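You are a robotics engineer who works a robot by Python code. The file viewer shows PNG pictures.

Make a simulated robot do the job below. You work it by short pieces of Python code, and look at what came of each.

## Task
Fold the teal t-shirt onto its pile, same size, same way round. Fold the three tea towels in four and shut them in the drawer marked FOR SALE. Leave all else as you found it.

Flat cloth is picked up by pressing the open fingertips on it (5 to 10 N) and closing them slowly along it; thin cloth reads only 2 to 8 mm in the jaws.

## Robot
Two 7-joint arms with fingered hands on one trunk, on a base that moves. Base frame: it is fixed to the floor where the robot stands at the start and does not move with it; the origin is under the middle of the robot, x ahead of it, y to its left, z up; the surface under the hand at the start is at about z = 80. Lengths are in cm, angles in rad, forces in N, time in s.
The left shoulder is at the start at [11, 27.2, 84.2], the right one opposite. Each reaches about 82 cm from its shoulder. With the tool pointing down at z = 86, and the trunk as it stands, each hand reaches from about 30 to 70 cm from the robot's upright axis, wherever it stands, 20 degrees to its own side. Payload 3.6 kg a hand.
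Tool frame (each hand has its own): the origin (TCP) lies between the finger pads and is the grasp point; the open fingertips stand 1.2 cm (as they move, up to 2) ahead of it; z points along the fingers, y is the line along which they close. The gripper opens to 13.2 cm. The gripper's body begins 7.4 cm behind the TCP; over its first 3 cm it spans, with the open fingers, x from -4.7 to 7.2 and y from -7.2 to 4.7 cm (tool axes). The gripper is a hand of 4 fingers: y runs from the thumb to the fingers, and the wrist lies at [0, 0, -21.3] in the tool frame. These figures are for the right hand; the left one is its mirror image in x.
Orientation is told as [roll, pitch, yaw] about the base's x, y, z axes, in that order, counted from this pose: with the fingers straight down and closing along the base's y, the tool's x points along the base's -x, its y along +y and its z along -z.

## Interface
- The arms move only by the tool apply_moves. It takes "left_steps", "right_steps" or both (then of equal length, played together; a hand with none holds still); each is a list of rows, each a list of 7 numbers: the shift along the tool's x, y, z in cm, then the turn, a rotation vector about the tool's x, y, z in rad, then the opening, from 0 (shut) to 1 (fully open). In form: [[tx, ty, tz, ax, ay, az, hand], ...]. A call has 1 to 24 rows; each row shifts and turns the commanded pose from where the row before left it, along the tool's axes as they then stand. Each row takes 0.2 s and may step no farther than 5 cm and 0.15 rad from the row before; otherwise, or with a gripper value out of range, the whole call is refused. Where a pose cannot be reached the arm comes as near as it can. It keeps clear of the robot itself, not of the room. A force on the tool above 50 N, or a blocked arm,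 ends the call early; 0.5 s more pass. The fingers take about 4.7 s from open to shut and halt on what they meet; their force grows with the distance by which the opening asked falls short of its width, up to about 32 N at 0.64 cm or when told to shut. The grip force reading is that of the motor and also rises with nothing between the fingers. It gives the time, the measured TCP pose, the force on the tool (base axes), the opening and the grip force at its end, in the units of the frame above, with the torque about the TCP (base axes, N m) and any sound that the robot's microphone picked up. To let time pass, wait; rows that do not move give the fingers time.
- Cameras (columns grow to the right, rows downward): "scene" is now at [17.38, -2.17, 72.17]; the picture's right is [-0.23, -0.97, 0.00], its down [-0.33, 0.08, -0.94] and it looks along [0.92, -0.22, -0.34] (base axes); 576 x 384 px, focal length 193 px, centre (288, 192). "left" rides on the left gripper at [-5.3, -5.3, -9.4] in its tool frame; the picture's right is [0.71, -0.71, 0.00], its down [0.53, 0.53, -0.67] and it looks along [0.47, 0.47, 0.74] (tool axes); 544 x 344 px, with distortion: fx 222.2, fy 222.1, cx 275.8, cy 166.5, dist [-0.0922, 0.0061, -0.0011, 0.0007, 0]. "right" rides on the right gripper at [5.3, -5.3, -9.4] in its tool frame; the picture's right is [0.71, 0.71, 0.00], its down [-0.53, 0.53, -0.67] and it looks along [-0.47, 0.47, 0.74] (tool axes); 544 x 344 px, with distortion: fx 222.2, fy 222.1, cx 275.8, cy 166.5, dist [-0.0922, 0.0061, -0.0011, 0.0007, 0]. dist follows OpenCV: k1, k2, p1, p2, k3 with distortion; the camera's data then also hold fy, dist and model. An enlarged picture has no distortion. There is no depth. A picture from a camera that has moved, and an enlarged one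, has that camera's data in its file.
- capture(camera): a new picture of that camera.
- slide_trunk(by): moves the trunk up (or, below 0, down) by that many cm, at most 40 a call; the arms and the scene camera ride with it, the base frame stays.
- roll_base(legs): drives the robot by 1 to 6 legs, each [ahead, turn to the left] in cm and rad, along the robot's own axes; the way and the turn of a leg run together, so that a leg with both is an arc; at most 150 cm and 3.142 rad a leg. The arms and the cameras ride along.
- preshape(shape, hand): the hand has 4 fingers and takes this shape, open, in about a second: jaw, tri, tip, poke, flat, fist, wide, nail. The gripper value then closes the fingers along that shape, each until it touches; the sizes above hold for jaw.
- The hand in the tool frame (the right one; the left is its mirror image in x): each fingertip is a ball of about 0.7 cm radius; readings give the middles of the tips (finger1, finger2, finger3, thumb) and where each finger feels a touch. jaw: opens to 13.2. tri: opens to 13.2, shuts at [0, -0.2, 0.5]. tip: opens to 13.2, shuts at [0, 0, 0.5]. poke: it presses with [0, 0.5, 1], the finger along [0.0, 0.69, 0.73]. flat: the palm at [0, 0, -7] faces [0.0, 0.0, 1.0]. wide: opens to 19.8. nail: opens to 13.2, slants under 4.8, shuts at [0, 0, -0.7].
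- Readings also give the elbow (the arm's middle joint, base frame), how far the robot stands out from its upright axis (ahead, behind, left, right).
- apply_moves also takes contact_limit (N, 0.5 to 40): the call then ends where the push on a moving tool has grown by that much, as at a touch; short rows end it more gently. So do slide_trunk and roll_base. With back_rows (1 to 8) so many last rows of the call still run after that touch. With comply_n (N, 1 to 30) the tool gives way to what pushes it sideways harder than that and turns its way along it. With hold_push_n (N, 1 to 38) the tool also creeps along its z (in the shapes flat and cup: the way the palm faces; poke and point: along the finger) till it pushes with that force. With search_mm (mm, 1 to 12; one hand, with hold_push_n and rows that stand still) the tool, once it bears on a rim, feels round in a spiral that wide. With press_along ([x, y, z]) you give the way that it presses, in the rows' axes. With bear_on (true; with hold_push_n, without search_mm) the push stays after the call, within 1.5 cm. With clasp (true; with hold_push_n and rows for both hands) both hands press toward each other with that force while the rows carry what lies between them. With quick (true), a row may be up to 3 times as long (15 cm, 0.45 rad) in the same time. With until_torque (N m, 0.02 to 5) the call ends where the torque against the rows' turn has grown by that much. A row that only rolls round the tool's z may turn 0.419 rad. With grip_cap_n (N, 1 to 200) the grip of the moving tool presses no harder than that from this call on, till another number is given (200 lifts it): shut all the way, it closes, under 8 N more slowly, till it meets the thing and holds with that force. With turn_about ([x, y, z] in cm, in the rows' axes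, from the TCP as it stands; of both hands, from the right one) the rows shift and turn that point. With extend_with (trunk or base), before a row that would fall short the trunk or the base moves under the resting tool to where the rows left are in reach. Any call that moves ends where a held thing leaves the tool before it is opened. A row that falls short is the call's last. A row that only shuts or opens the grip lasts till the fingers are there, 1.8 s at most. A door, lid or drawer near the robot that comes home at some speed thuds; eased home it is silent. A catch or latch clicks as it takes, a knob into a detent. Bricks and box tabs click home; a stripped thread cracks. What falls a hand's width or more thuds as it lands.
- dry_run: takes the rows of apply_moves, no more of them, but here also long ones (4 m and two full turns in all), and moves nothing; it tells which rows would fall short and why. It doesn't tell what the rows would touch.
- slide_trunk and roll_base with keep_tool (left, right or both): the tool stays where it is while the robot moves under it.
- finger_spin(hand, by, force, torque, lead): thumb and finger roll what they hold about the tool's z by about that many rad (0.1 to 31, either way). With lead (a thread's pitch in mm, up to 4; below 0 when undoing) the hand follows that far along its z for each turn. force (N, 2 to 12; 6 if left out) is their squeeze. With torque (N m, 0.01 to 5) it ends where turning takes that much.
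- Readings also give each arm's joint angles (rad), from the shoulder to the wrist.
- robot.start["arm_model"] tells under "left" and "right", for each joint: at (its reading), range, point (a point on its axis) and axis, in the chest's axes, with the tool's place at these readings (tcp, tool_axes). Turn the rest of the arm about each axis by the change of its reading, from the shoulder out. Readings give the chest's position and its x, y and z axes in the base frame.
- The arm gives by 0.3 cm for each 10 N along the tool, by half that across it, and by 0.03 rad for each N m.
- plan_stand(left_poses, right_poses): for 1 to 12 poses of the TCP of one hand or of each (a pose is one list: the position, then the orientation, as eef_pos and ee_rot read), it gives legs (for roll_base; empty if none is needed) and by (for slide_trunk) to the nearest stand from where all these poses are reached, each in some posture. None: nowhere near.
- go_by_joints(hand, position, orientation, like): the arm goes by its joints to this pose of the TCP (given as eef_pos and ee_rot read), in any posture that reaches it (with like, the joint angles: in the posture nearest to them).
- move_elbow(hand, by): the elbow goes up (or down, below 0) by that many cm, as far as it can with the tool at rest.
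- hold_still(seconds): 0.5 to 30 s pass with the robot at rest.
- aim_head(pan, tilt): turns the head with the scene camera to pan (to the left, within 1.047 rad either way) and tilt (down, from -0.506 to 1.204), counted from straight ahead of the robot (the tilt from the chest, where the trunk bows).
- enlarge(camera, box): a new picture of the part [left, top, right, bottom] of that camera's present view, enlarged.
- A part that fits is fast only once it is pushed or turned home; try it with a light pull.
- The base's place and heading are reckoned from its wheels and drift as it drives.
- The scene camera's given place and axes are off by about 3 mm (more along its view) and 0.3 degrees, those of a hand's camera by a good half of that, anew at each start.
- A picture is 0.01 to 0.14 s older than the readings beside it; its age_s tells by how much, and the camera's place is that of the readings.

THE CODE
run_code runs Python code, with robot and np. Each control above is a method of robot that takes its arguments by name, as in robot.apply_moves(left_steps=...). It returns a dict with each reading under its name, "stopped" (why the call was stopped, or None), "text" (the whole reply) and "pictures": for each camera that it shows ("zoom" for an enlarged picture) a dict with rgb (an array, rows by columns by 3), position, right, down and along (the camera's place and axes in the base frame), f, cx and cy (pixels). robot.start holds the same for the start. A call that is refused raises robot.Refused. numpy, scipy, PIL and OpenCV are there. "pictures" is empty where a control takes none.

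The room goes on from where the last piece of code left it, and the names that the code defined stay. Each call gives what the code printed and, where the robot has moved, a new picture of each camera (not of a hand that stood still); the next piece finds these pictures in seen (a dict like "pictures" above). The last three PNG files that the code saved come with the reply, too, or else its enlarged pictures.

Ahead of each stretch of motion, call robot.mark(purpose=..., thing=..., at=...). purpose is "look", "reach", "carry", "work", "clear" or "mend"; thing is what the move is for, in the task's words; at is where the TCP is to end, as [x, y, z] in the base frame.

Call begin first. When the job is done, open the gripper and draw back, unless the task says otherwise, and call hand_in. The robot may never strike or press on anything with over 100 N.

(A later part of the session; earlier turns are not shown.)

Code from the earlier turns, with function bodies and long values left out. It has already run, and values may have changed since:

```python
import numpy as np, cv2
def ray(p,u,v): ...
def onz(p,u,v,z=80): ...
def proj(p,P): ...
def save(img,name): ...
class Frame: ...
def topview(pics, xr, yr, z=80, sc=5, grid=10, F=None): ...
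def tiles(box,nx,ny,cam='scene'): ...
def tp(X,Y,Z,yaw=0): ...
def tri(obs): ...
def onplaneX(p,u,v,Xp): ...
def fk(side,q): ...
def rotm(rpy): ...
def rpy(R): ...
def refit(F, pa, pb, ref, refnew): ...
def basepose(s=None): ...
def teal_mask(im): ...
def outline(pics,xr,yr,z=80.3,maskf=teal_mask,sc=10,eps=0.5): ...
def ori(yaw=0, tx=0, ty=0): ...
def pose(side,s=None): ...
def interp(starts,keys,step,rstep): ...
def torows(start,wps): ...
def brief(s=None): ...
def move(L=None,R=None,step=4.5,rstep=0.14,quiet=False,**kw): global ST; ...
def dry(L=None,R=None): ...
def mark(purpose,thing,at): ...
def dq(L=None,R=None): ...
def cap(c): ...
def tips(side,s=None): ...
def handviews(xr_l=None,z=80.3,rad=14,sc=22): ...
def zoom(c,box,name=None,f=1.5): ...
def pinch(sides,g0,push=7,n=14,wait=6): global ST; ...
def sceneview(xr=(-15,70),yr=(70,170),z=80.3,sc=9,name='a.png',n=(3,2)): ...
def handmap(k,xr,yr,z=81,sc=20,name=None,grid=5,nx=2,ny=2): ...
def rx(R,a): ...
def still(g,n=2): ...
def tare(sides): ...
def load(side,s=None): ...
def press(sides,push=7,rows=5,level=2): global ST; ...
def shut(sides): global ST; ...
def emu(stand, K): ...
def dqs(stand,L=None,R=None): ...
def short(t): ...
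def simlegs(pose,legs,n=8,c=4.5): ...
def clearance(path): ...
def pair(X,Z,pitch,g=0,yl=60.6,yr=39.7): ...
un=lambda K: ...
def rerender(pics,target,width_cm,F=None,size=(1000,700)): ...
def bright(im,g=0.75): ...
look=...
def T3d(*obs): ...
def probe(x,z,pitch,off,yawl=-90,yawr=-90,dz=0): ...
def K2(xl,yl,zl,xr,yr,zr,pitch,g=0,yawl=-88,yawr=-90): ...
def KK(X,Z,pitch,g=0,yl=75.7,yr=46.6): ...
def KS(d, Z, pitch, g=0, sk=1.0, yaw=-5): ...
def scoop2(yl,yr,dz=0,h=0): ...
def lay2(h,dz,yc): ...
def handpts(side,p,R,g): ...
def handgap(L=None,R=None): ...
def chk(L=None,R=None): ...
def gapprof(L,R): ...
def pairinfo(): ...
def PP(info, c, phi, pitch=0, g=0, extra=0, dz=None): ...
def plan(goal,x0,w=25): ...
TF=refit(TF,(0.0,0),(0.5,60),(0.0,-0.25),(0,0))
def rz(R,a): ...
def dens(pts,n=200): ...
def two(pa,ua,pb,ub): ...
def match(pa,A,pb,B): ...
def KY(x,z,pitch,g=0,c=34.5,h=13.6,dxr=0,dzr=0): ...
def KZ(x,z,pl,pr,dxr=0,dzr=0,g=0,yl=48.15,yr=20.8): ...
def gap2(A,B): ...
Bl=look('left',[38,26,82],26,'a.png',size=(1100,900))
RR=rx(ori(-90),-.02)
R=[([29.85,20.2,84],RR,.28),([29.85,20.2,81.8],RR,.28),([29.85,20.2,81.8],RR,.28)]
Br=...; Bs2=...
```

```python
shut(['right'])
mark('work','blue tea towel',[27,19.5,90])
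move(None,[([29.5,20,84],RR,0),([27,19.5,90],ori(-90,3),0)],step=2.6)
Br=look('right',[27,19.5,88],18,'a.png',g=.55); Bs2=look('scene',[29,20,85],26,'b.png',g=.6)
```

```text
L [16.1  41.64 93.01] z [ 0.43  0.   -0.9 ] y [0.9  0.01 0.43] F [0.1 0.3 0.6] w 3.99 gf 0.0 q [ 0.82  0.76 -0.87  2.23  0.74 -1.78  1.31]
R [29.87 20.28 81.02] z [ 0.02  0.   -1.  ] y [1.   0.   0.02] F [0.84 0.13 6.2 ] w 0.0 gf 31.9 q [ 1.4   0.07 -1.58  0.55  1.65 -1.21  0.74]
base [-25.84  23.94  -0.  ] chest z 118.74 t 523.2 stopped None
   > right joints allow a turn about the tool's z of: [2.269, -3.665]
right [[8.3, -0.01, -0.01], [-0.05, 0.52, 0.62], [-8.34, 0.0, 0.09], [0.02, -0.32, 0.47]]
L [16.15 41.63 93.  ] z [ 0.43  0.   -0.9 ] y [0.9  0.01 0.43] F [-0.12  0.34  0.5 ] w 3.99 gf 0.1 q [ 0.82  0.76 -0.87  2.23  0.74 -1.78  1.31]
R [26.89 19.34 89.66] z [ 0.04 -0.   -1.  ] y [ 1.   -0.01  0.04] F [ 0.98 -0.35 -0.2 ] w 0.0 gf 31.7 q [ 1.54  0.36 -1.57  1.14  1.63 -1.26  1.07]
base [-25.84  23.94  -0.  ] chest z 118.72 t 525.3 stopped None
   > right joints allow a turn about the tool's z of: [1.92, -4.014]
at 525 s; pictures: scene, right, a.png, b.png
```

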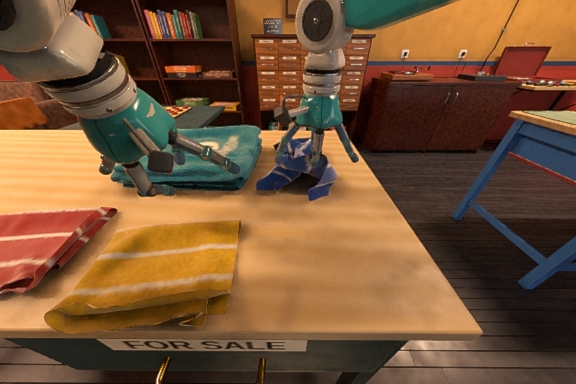

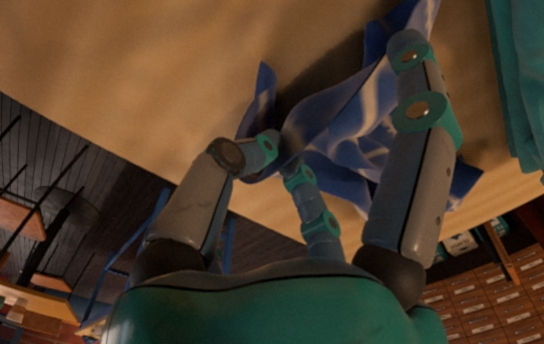

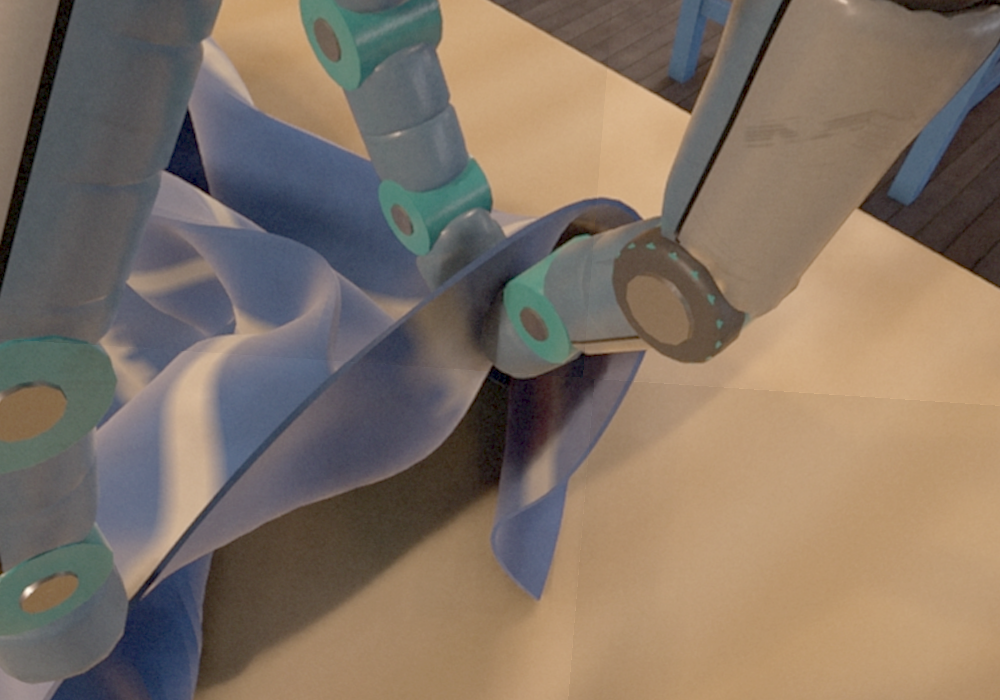

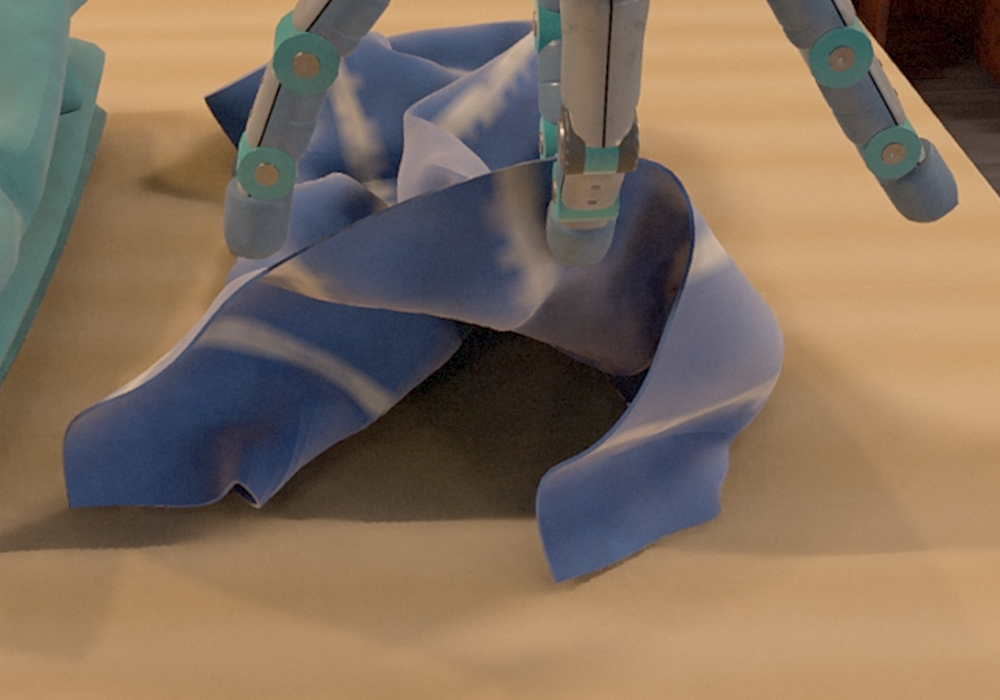

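```python
R=[([22,18.5,100],ori(-90,6),0),([17,17.5,110],ori(-90,8),0),([14,17,119],ori(-90,10),0)]
L=[([14,42,98],ori(-90,15,-25),.31),([12,41,103],ori(-90,5,-55),.31),([11,39,106],ori(-90,0,-80),.31)]
if chk(L,R):
    mark('work','blue tea towel',[14,17,119])
    move(L,R,step=3.5)
    ST=robot.aim_head(pan=0.0,tilt=0.35)
    Bs2=look('scene',[14,20,102],46,'a.png',size=(1000,1000),g=.6)
    Bl=look('left',[13,23,103],30,'b.png',size=(900,900),g=.6)
```

```text
reach OK | hand gap (7.3, 0.0)
L [ 11.    38.97 105.98] z [-0.   -0.98 -0.18] y [ 1. -0. -0.] F [ 0.08 -0.06  0.3 ] w 3.99 gf 0.2 q [ 0.3   0.69 -0.1   2.06  1.98 -1.23  0.68]
R [ 13.8   16.99 118.89] z [ 0.18  0.01 -0.98] y [0.98 0.   0.18] F [ 0.45 -0.58 -0.2 ] w 0.0 gf 32.2 q [ 2.    0.79 -1.29  1.8   1.92 -1.6   1.46]
base [-25.84  23.94  -0.  ] chest z 118.78 t 528.3 stopped None
   > left joints allow a turn about the tool's z of: [3.665, -2.967]
   > right joints allow a turn about the tool's z of: [2.269, -4.538]
at 530 s; pictures: scene, right, left, a.png, b.png
```

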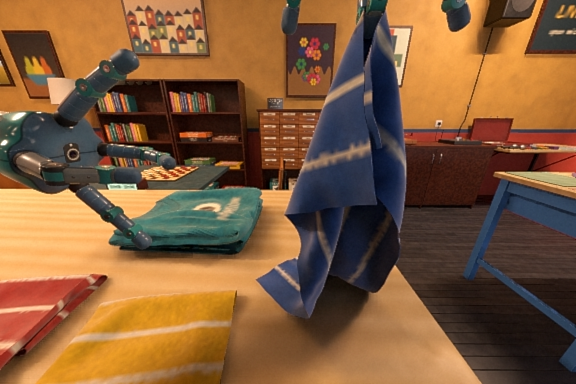

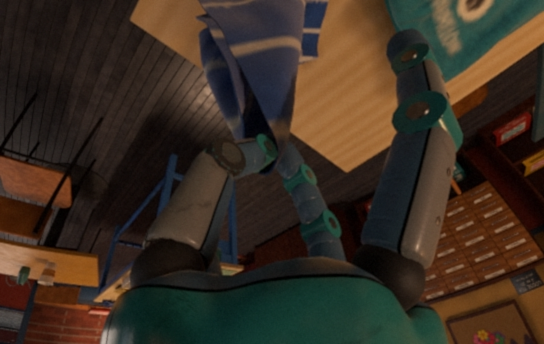

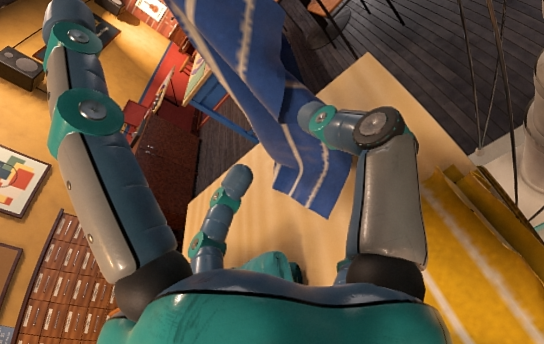

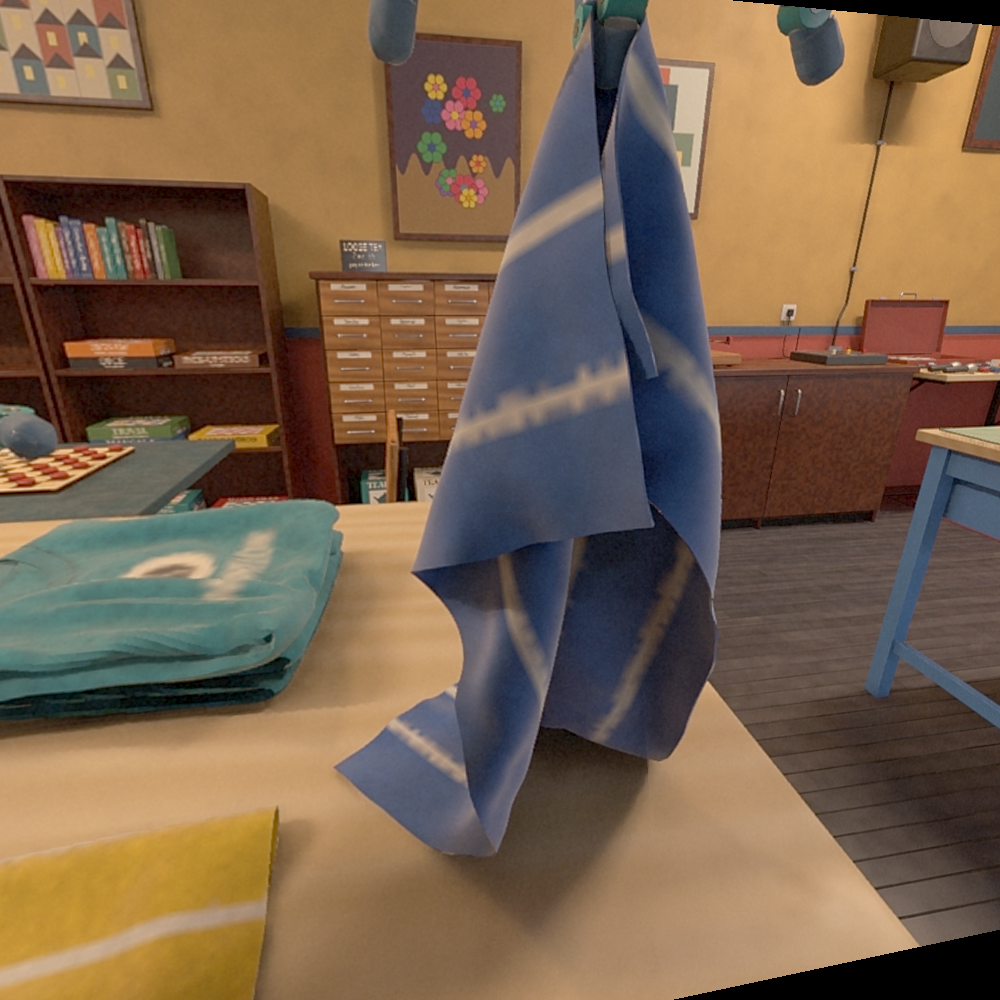

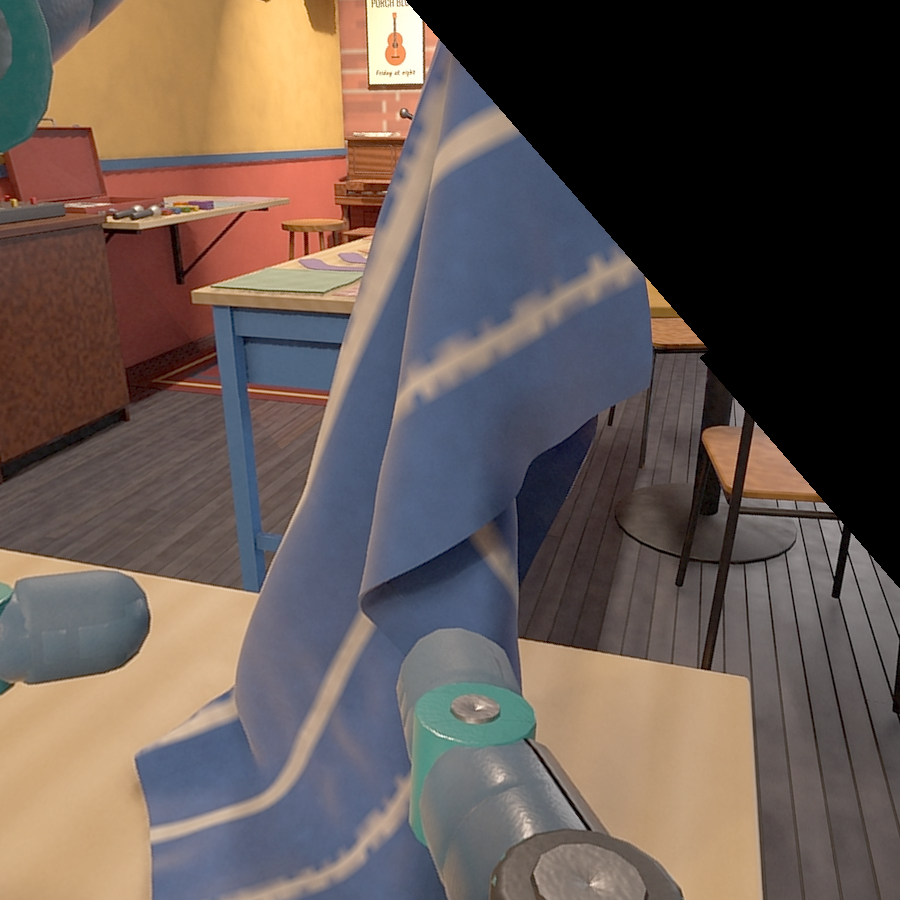

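```python
print('corner');T3d((Bs2,652,526),(Bl,646,390)); print('apex');T3d((Bs2,414,572),(Bl,360,598)); print('stripe1 edge');T3d((Bs2,627,376),(Bl,638,262))
match(Bl,[(600,412),(530,465),(500,512),(430,562)],Bs2,[(652,526),(580,537),(520,549),(470,563),(414,572)])
Br=look('right',[10,17,104],20,'a.png',size=(900,900),g=.5)
Bs3=look('scene',[9,16,105],16,'b.png',size=(900,900),g=.55)
```

```text
corner
[  7.15  15.8  103.36] [0.14 0.14]
apex
[16.02 24.14 97.54] [0.09 0.09]
stripe1 edge
[  7.8   16.87 108.4 ] [0.14 0.14]
(600, 412) [  8.9  15.6 102.4] err 0.00 [635. 529.] range [  9.   14.9 102.1] [  8.8  16.3 102.6]
(530, 465) [ 11.1  18.6 101. ] err 0.01 [545. 544.] range [ 11.2  18.  100.7] [ 11.   19.1 101.2]
(500, 512) [ 11.6  21.4 100.2] err 0.00 [478. 561.] range [ 11.7  21.  100. ] [ 11.5  21.8 100.4]
(430, 562) [13.6 23.5 98.9] err 0.01 [427. 570.] range [13.7 23.  98.7] [13.4 23.9 99.2]
at 530 s; pictures: a.png, b.png
```

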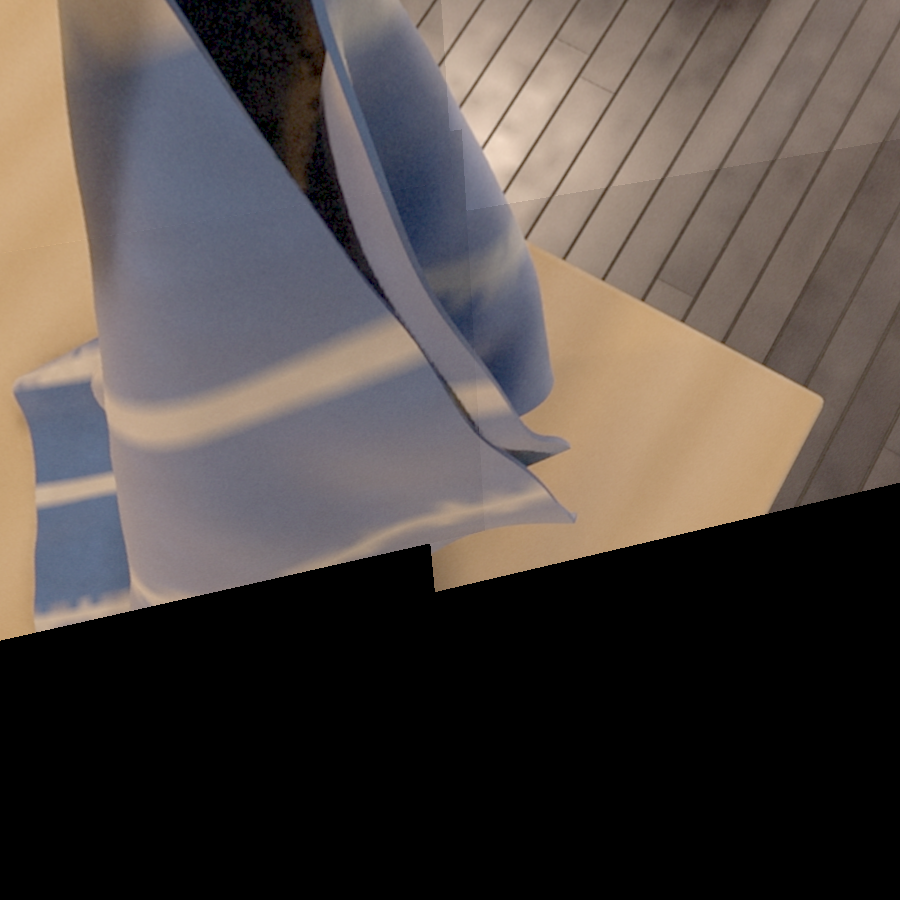

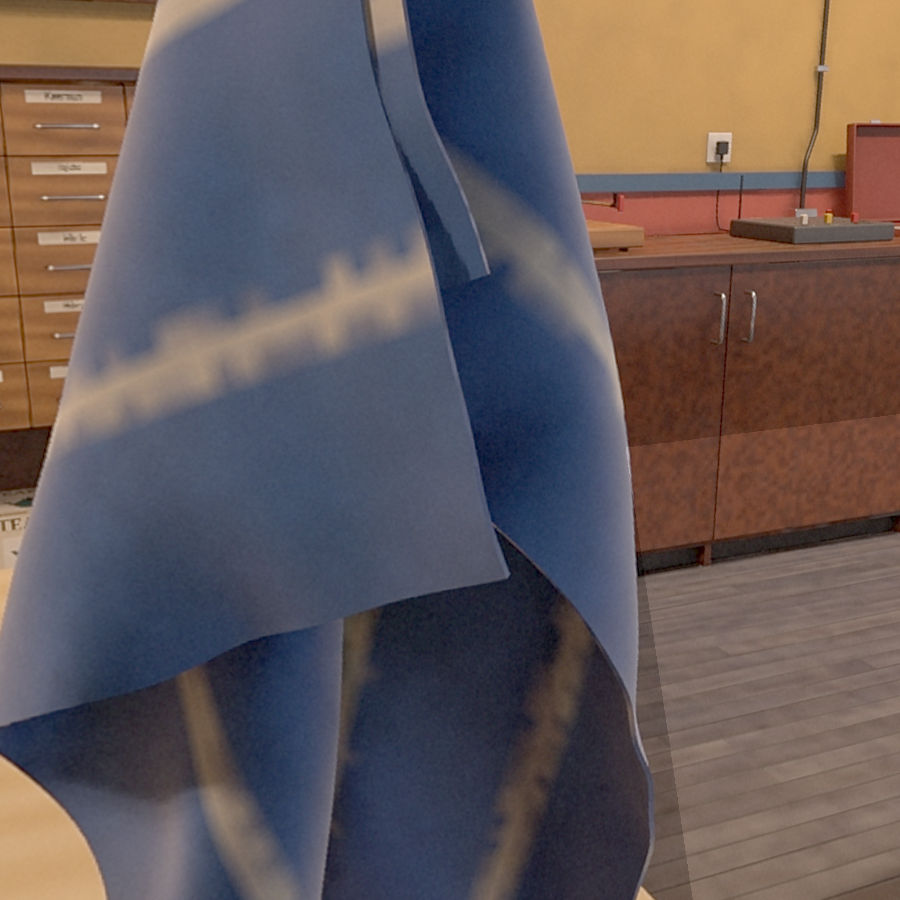

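```python
R=[([14,16.5,123.5],ori(-110,12),0),([14,16,127.5],ori(-150,12),0),([14,16,128],ori(-192,12),0)]
L=[([10.5,38,108],rz(ori(-90,0,-80),5),.31),([10,36,111.5],rz(ori(-90,0,-78),12),.31),([10,34,114],rz(ori(-90,0,-76),17),.31)]
if chk(L,R):
    mark('reach','blue tea towel',[14,22,113])
    move(L,R,step=3,rstep=.11)
    ST=robot.hold_still(seconds=1.0)
    Bs2=look('scene',[14,20,114],26,'a.png',size=(900,900),g=.55)
    Bl=look('left',[14,22,113],20,'b.png',size=(900,900),g=.6)
    Br=look('right',[14,21,113],24,'c.png',size=(900,900),g=.5)
```

```text
reach OK | hand gap (11.7, 0.96)
L [  9.96  34.05 114.02] z [ 0.28 -0.93 -0.24] y [0.96 0.29 0.  ] F [ 0.06  0.08 -0.1 ] w 3.99 gf 0.1 q [ 0.47  0.79 -0.16  2.43  1.48 -0.98  1.45]
R [ 13.97  15.93 128.05] z [ 0.2   0.   -0.98] y [-0.2  -0.98 -0.05] F [ 1.    0.01 -0.4 ] w 0.0 gf 32.5 q [ 2.35  0.84 -1.54  1.61  2.18 -1.58  3.01]
base [-25.84  23.94  -0.  ] chest z 118.73 t 534.0 stopped None
   > left joints allow a turn about the tool's z of: [4.363, -1.571]
   > right joints allow a turn about the tool's z of: [0.0, -6.109]
at 536 s; pictures: scene, right, left, a.png, b.png, c.png
```

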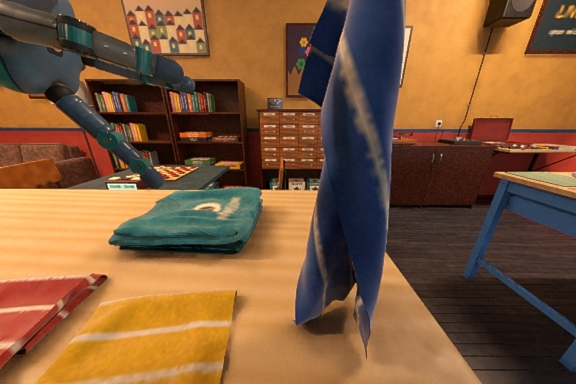

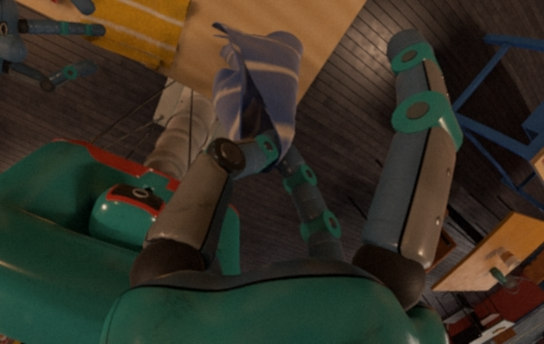

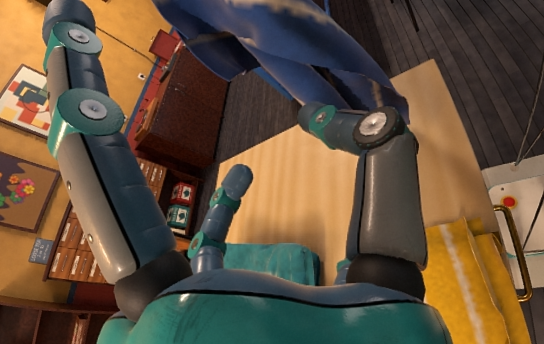

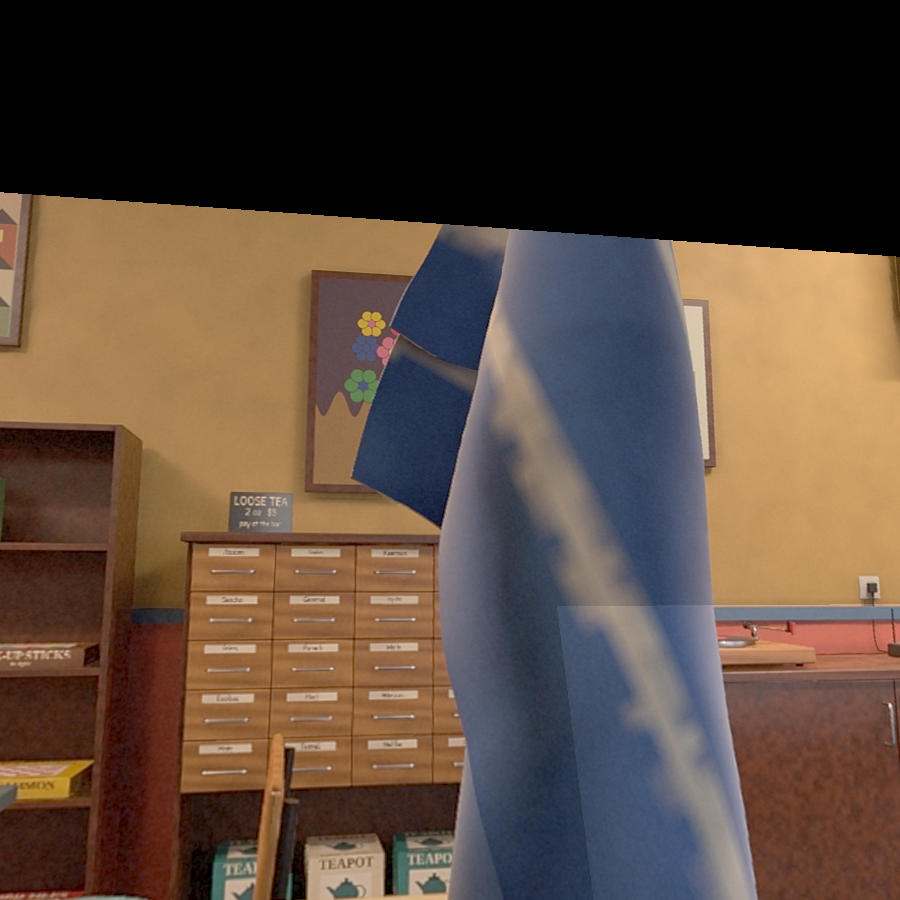

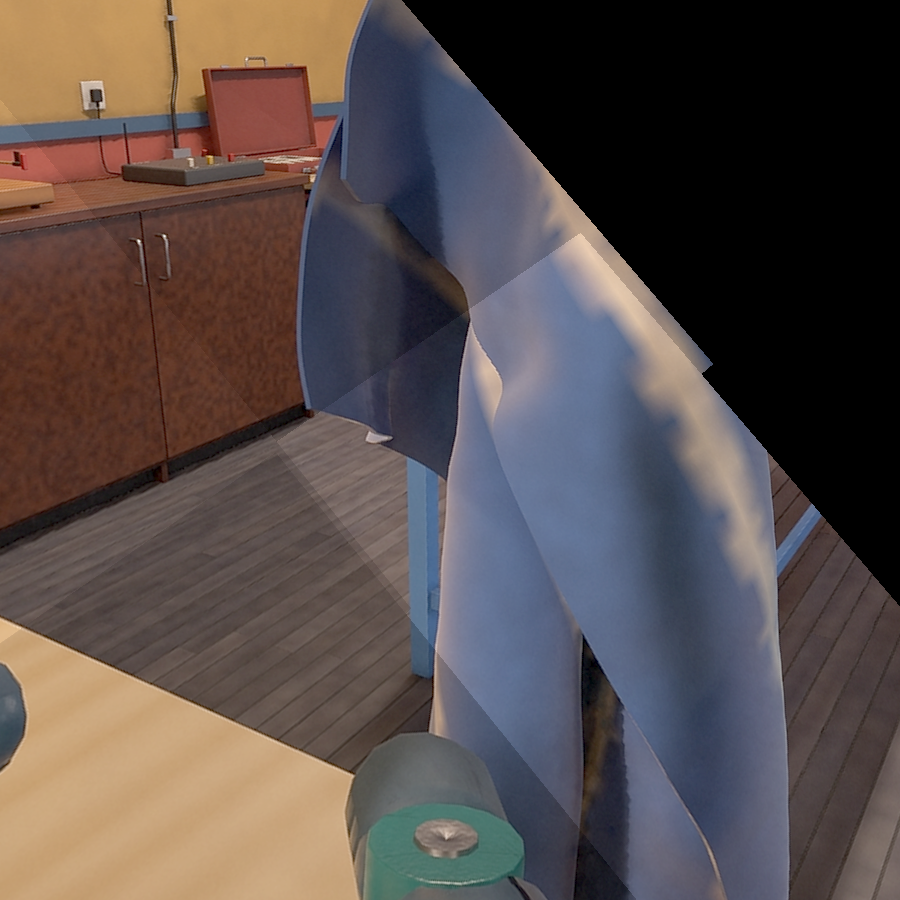

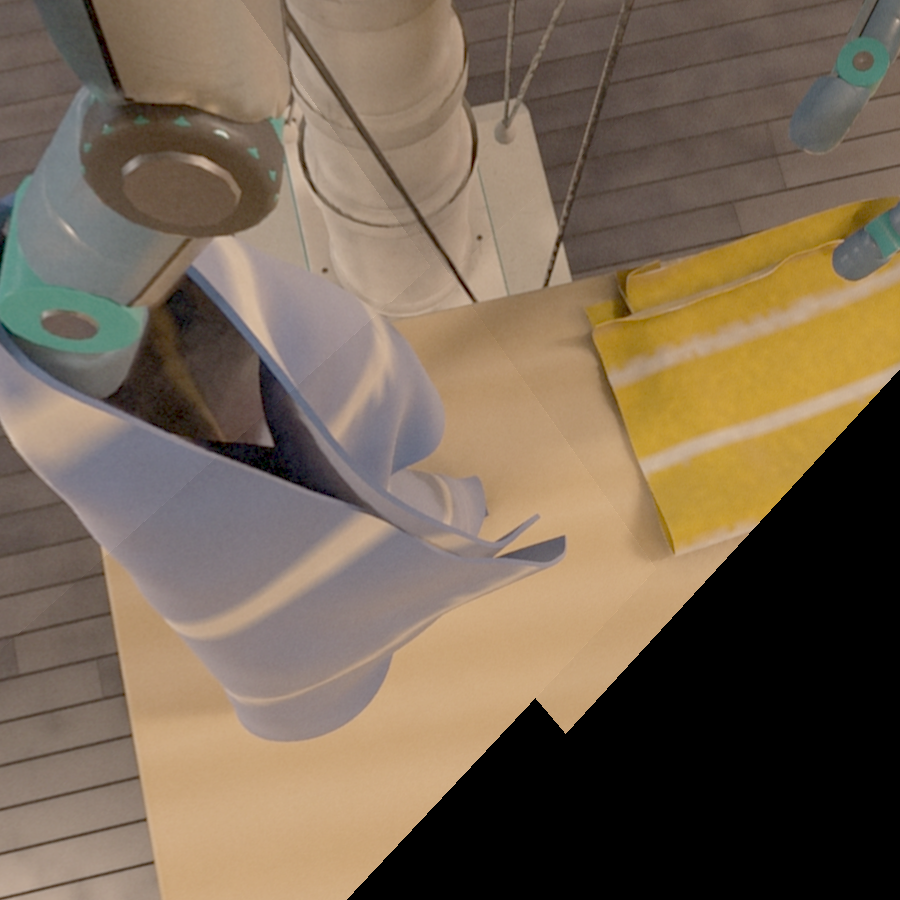

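```python
print('corner');T3d((Bs2,352,478),(Bl,309,408)); T3d((Bs2,352,478),(Br,564,537))
print('stripe1');T3d((Bs2,396,345),(Bl,316,190))
print('right corner');T3d((Bs2,390,327),(Bl,344,178)); T3d((Bs2,390,327),(Br,539,517))
match(Bl,[(340,416),(368,426),(410,458),(445,478)],Bs2,[(352,478),(400,502),(441,528)])
```

```text
corner
[ 17.47  22.64 113.54] [0.01 0.01]
[ 16.92  23.01 113.53] [0.35 0.35]
stripe1
[ 18.18  21.18 118.28] [0. 0.]
right corner
[ 17.14  21.48 118.61] [0.03 0.03]
[ 16.64  21.92 118.46] [0.39 0.39]
(340, 416) [ 19.   19.6 112.2] err 0.00 [436. 525.] range [ 16.6  22.6 113.5] [ 19.2  19.4 112.1]
(368, 426) [ 17.2  20.7 112.6] err 0.00 [411. 509.] range [ 15.8  22.7 113.4] [ 18.1  19.6 112. ]
(410, 458) [ 14.5  22.9 113. ] err 0.21 [352. 478.] range [ 14.5  22.9 113. ] [ 16.5  20.  111.6]
(445, 478) [ 13.5  23.  112.8] err 0.32 [352. 478.] range [ 13.5  23.  112.8] [ 15.2  20.3 111.4]
at 536 s; pictures: none, as the robot has not moved
```

```python
RL=rz(ori(-90,0,-84),8)
L=[([15.5,29,114.5],rz(ori(-90,0,-82),12),.24),([17.3,24.5,114.7],RL,.24),([17.8,20.9,114.6],RL,.24)]
if chk(L,None):
    move(L,None,step=2.5)
    Bs2=look('scene',[17,21,114],16,'a.png',size=(900,900),g=.55)
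    Bl=look('left',[17.8,20.9,114.6],12,'b.png',size=(900,900),g=.55)
    Br=look('right',[17,21,114],16,'c.png',size=(900,900),g=.5)
```

```text
reach OK | hand gap (4.1, 0.92)
L [ 17.86  20.93 114.56] z [ 0.14 -0.98 -0.11] y [0.99 0.14 0.  ] F [0.2 0.1 0.5] w 3.08 gf 0.0 q [ 0.76  0.44 -0.45  1.96  1.46 -0.87  1.18]
R [ 14.    15.92 128.03] z [ 0.21  0.   -0.98] y [-0.2  -0.98 -0.05] F [ 1.04 -0.27 -0.4 ] w 0.0 gf 32.4 q [ 2.35  0.84 -1.54  1.61  2.18 -1.58  3.01]
base [-25.84  23.94  -0.  ] chest z 118.73 t 538.6 stopped None
   > left joints allow a turn about the tool's z of: [4.189, -1.92]
at 539 s; pictures: scene, left, a.png, b.png, c.png
```

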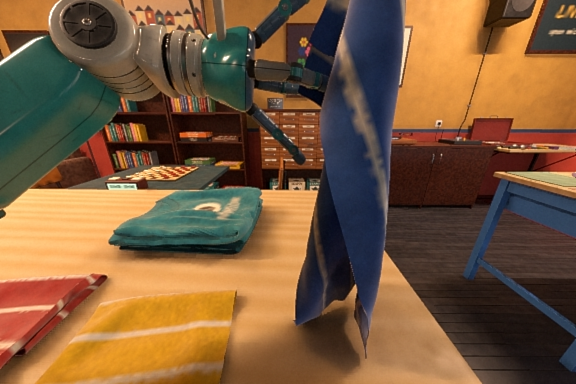

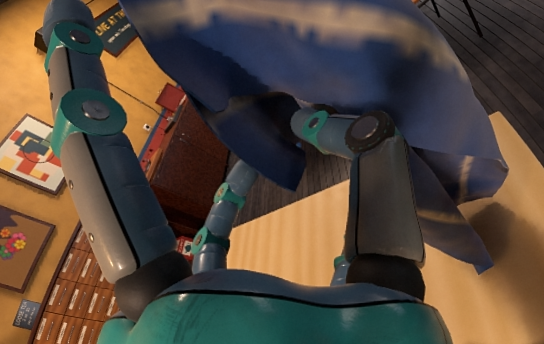

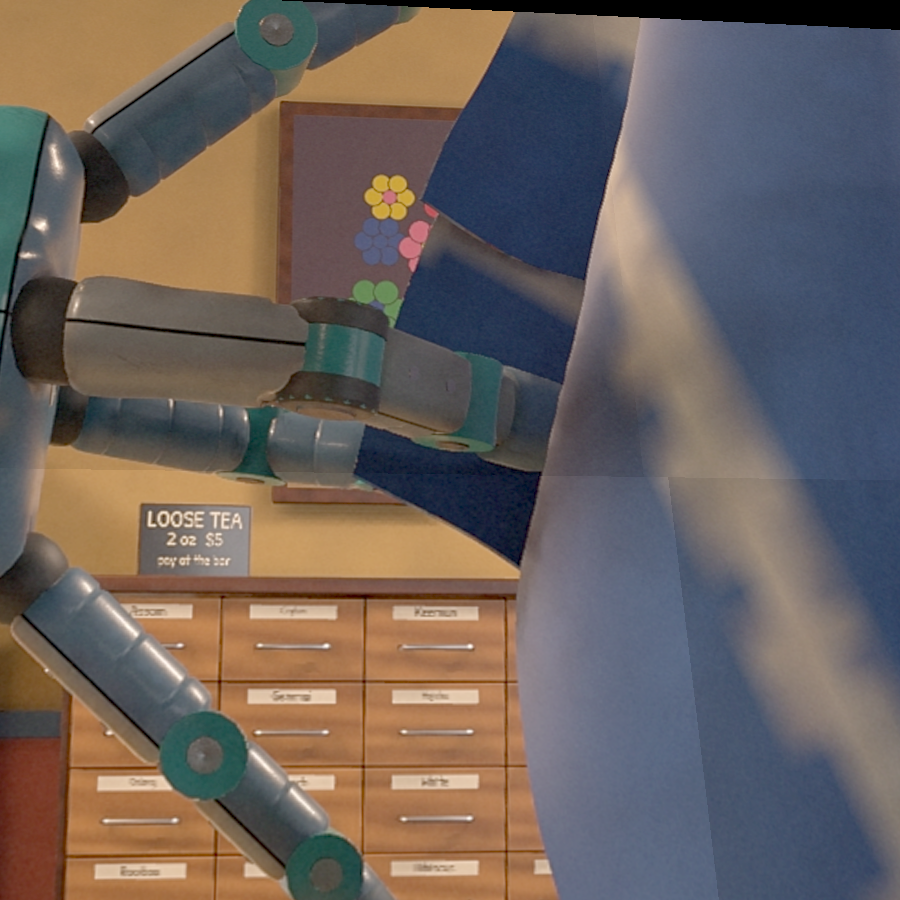

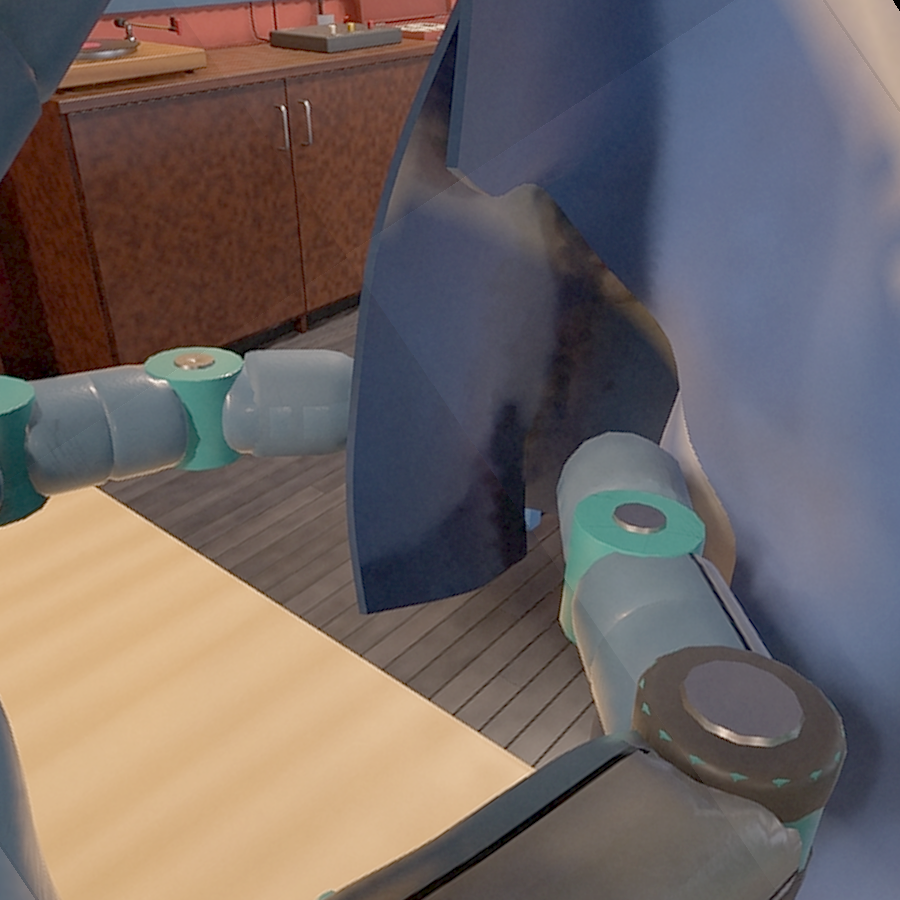

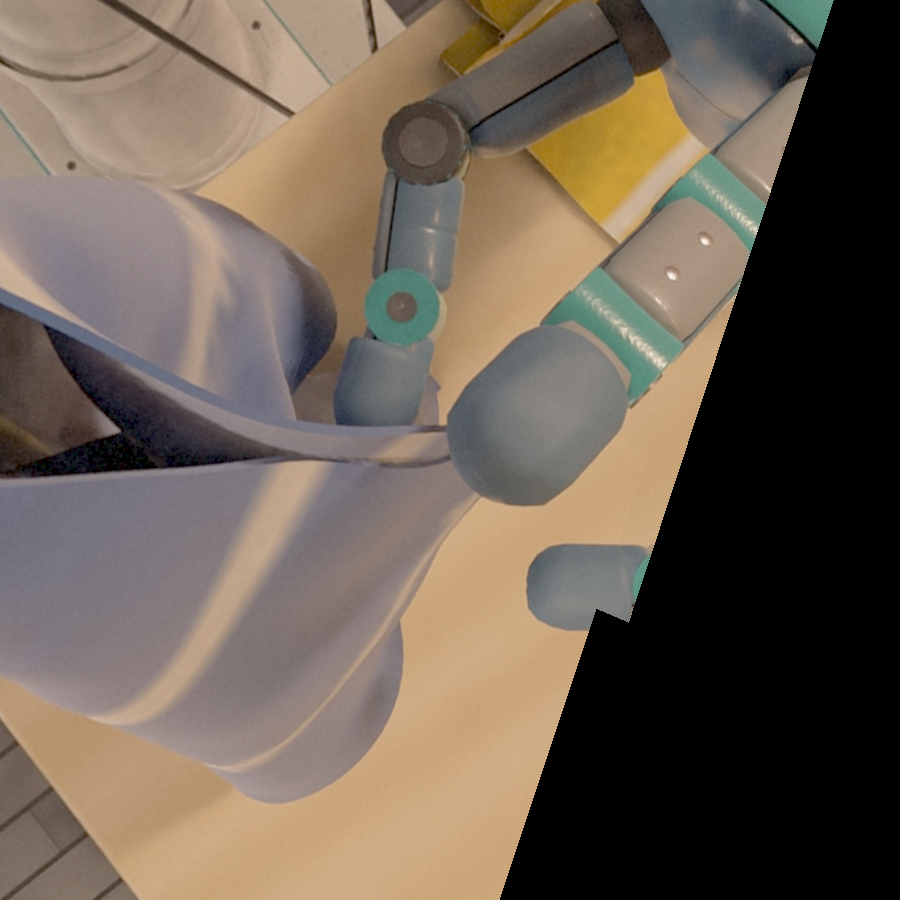

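```python
shut(['left'])
KL=[([15.5,26,117],rz(ori(-90,0,-60),3),0),([12.5,29,121.5],ori(-98,0,-30),0),([11.5,28,126.5],ori(-98,0,-10),0),([11.5,24.5,129.5],ori(-94,5,0),0),([12,22,130.5],ori(-90,8,8),0)]
KR=[([13.5,15,126],ori(-160,10,0),0),([12.5,14.3,122.5],ori(-128,6,5),0),([12,15,119],ori(-114,0,28),0),([12,16.8,116.7],ori(-100,0,55),0),([12,19,116],ori(-90,0,78),0)]
for a_,b_ in zip(KL,KR): print(np.round(np.linalg.norm(np.array(a_[0])-b_[0]),1),end=' ')
chk(KL,KR)
print(short(dq(KL+[([12,22,134],ori(-90,8,8),0)],KR+[([12,19,106],ori(-90,0,78),0)])))
```

```text
L [ 17.88  21.06 114.6 ] z [ 0.14 -0.98 -0.11] y [0.99 0.15 0.  ] F [ 0.32 -0.24  0.4 ] w 0.0 gf 31.2 q [ 0.76  0.44 -0.45  1.96  1.46 -0.87  1.18]
R [ 14.02  15.93 128.03] z [ 0.21  0.   -0.98] y [-0.2  -0.98 -0.05] F [ 1.18 -0.25 -0.6 ] w 0.0 gf 32.2 q [ 2.35  0.84 -1.54  1.61  2.18 -1.58  3.01]
base [-25.84  23.94  -0.  ] chest z 118.73 t 540.4 stopped None
   > left joints allow a turn about the tool's z of: [4.189, -1.92]
left [[-9.13, -0.02, -0.65], [-0.07, 0.54, 0.49], [9.27, 0.02, -0.58], [0.0, -0.16, 0.43]]
14.4 14.7 15.0 14.9 14.8 reach OK | hand gap (1.9, 0.65)
OK
at 541 s; pictures: scene, left
```

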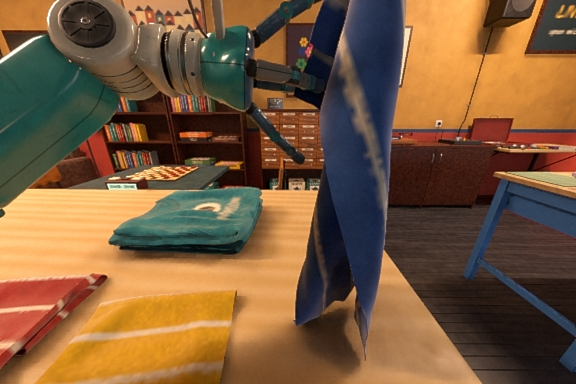

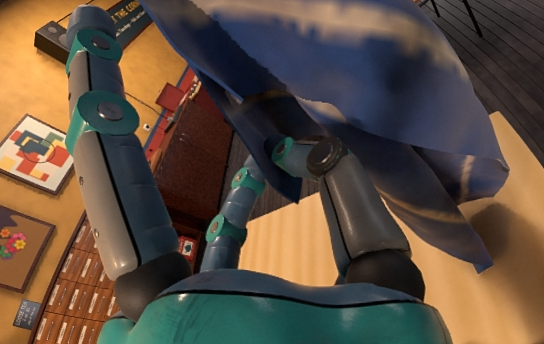

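```python
mark('work','blue tea towel',[12,22,130.5])
move(KL,KR,step=3,rstep=.12)
ST=robot.aim_head(pan=0.0,tilt=0.05)
Bs2=look('scene',[12,22,112],44,'a.png',size=(900,1000),g=.55)
Br=look('right',[12,21,111],24,'b.png',size=(900,900),g=.5)
Bl=look('left',[12,22,120],26,'c.png',size=(900,900),g=.55)
```

```text
L [ 11.95  21.95 130.48] z [ 0.13  0.14 -0.98] y [ 0.99 -0.01  0.13] F [-0.09  0.56 -0.1 ] w 0.0 gf 32.4 q [ 2.34  0.42 -1.35  1.15  2.12 -1.9   1.28]
R [ 12.02  18.97 116.01] z [ 0.01  0.98 -0.21] y [ 1.   -0.01  0.  ] F [ 1.26  0.19 -0.5 ] w 0.0 gf 32.3 q [ 1.03  1.11 -0.84  2.15  2.29 -0.53  0.8 ]
base [-25.84  23.94  -0.  ] chest z 118.66 t 545.8 stopped None
   > left joints allow a turn about the tool's z of: [4.363, -2.094]
   > right joints allow a turn about the tool's z of: [2.618, -4.189]
at 548 s; pictures: scene, right, left, a.png, b.png, c.png
```

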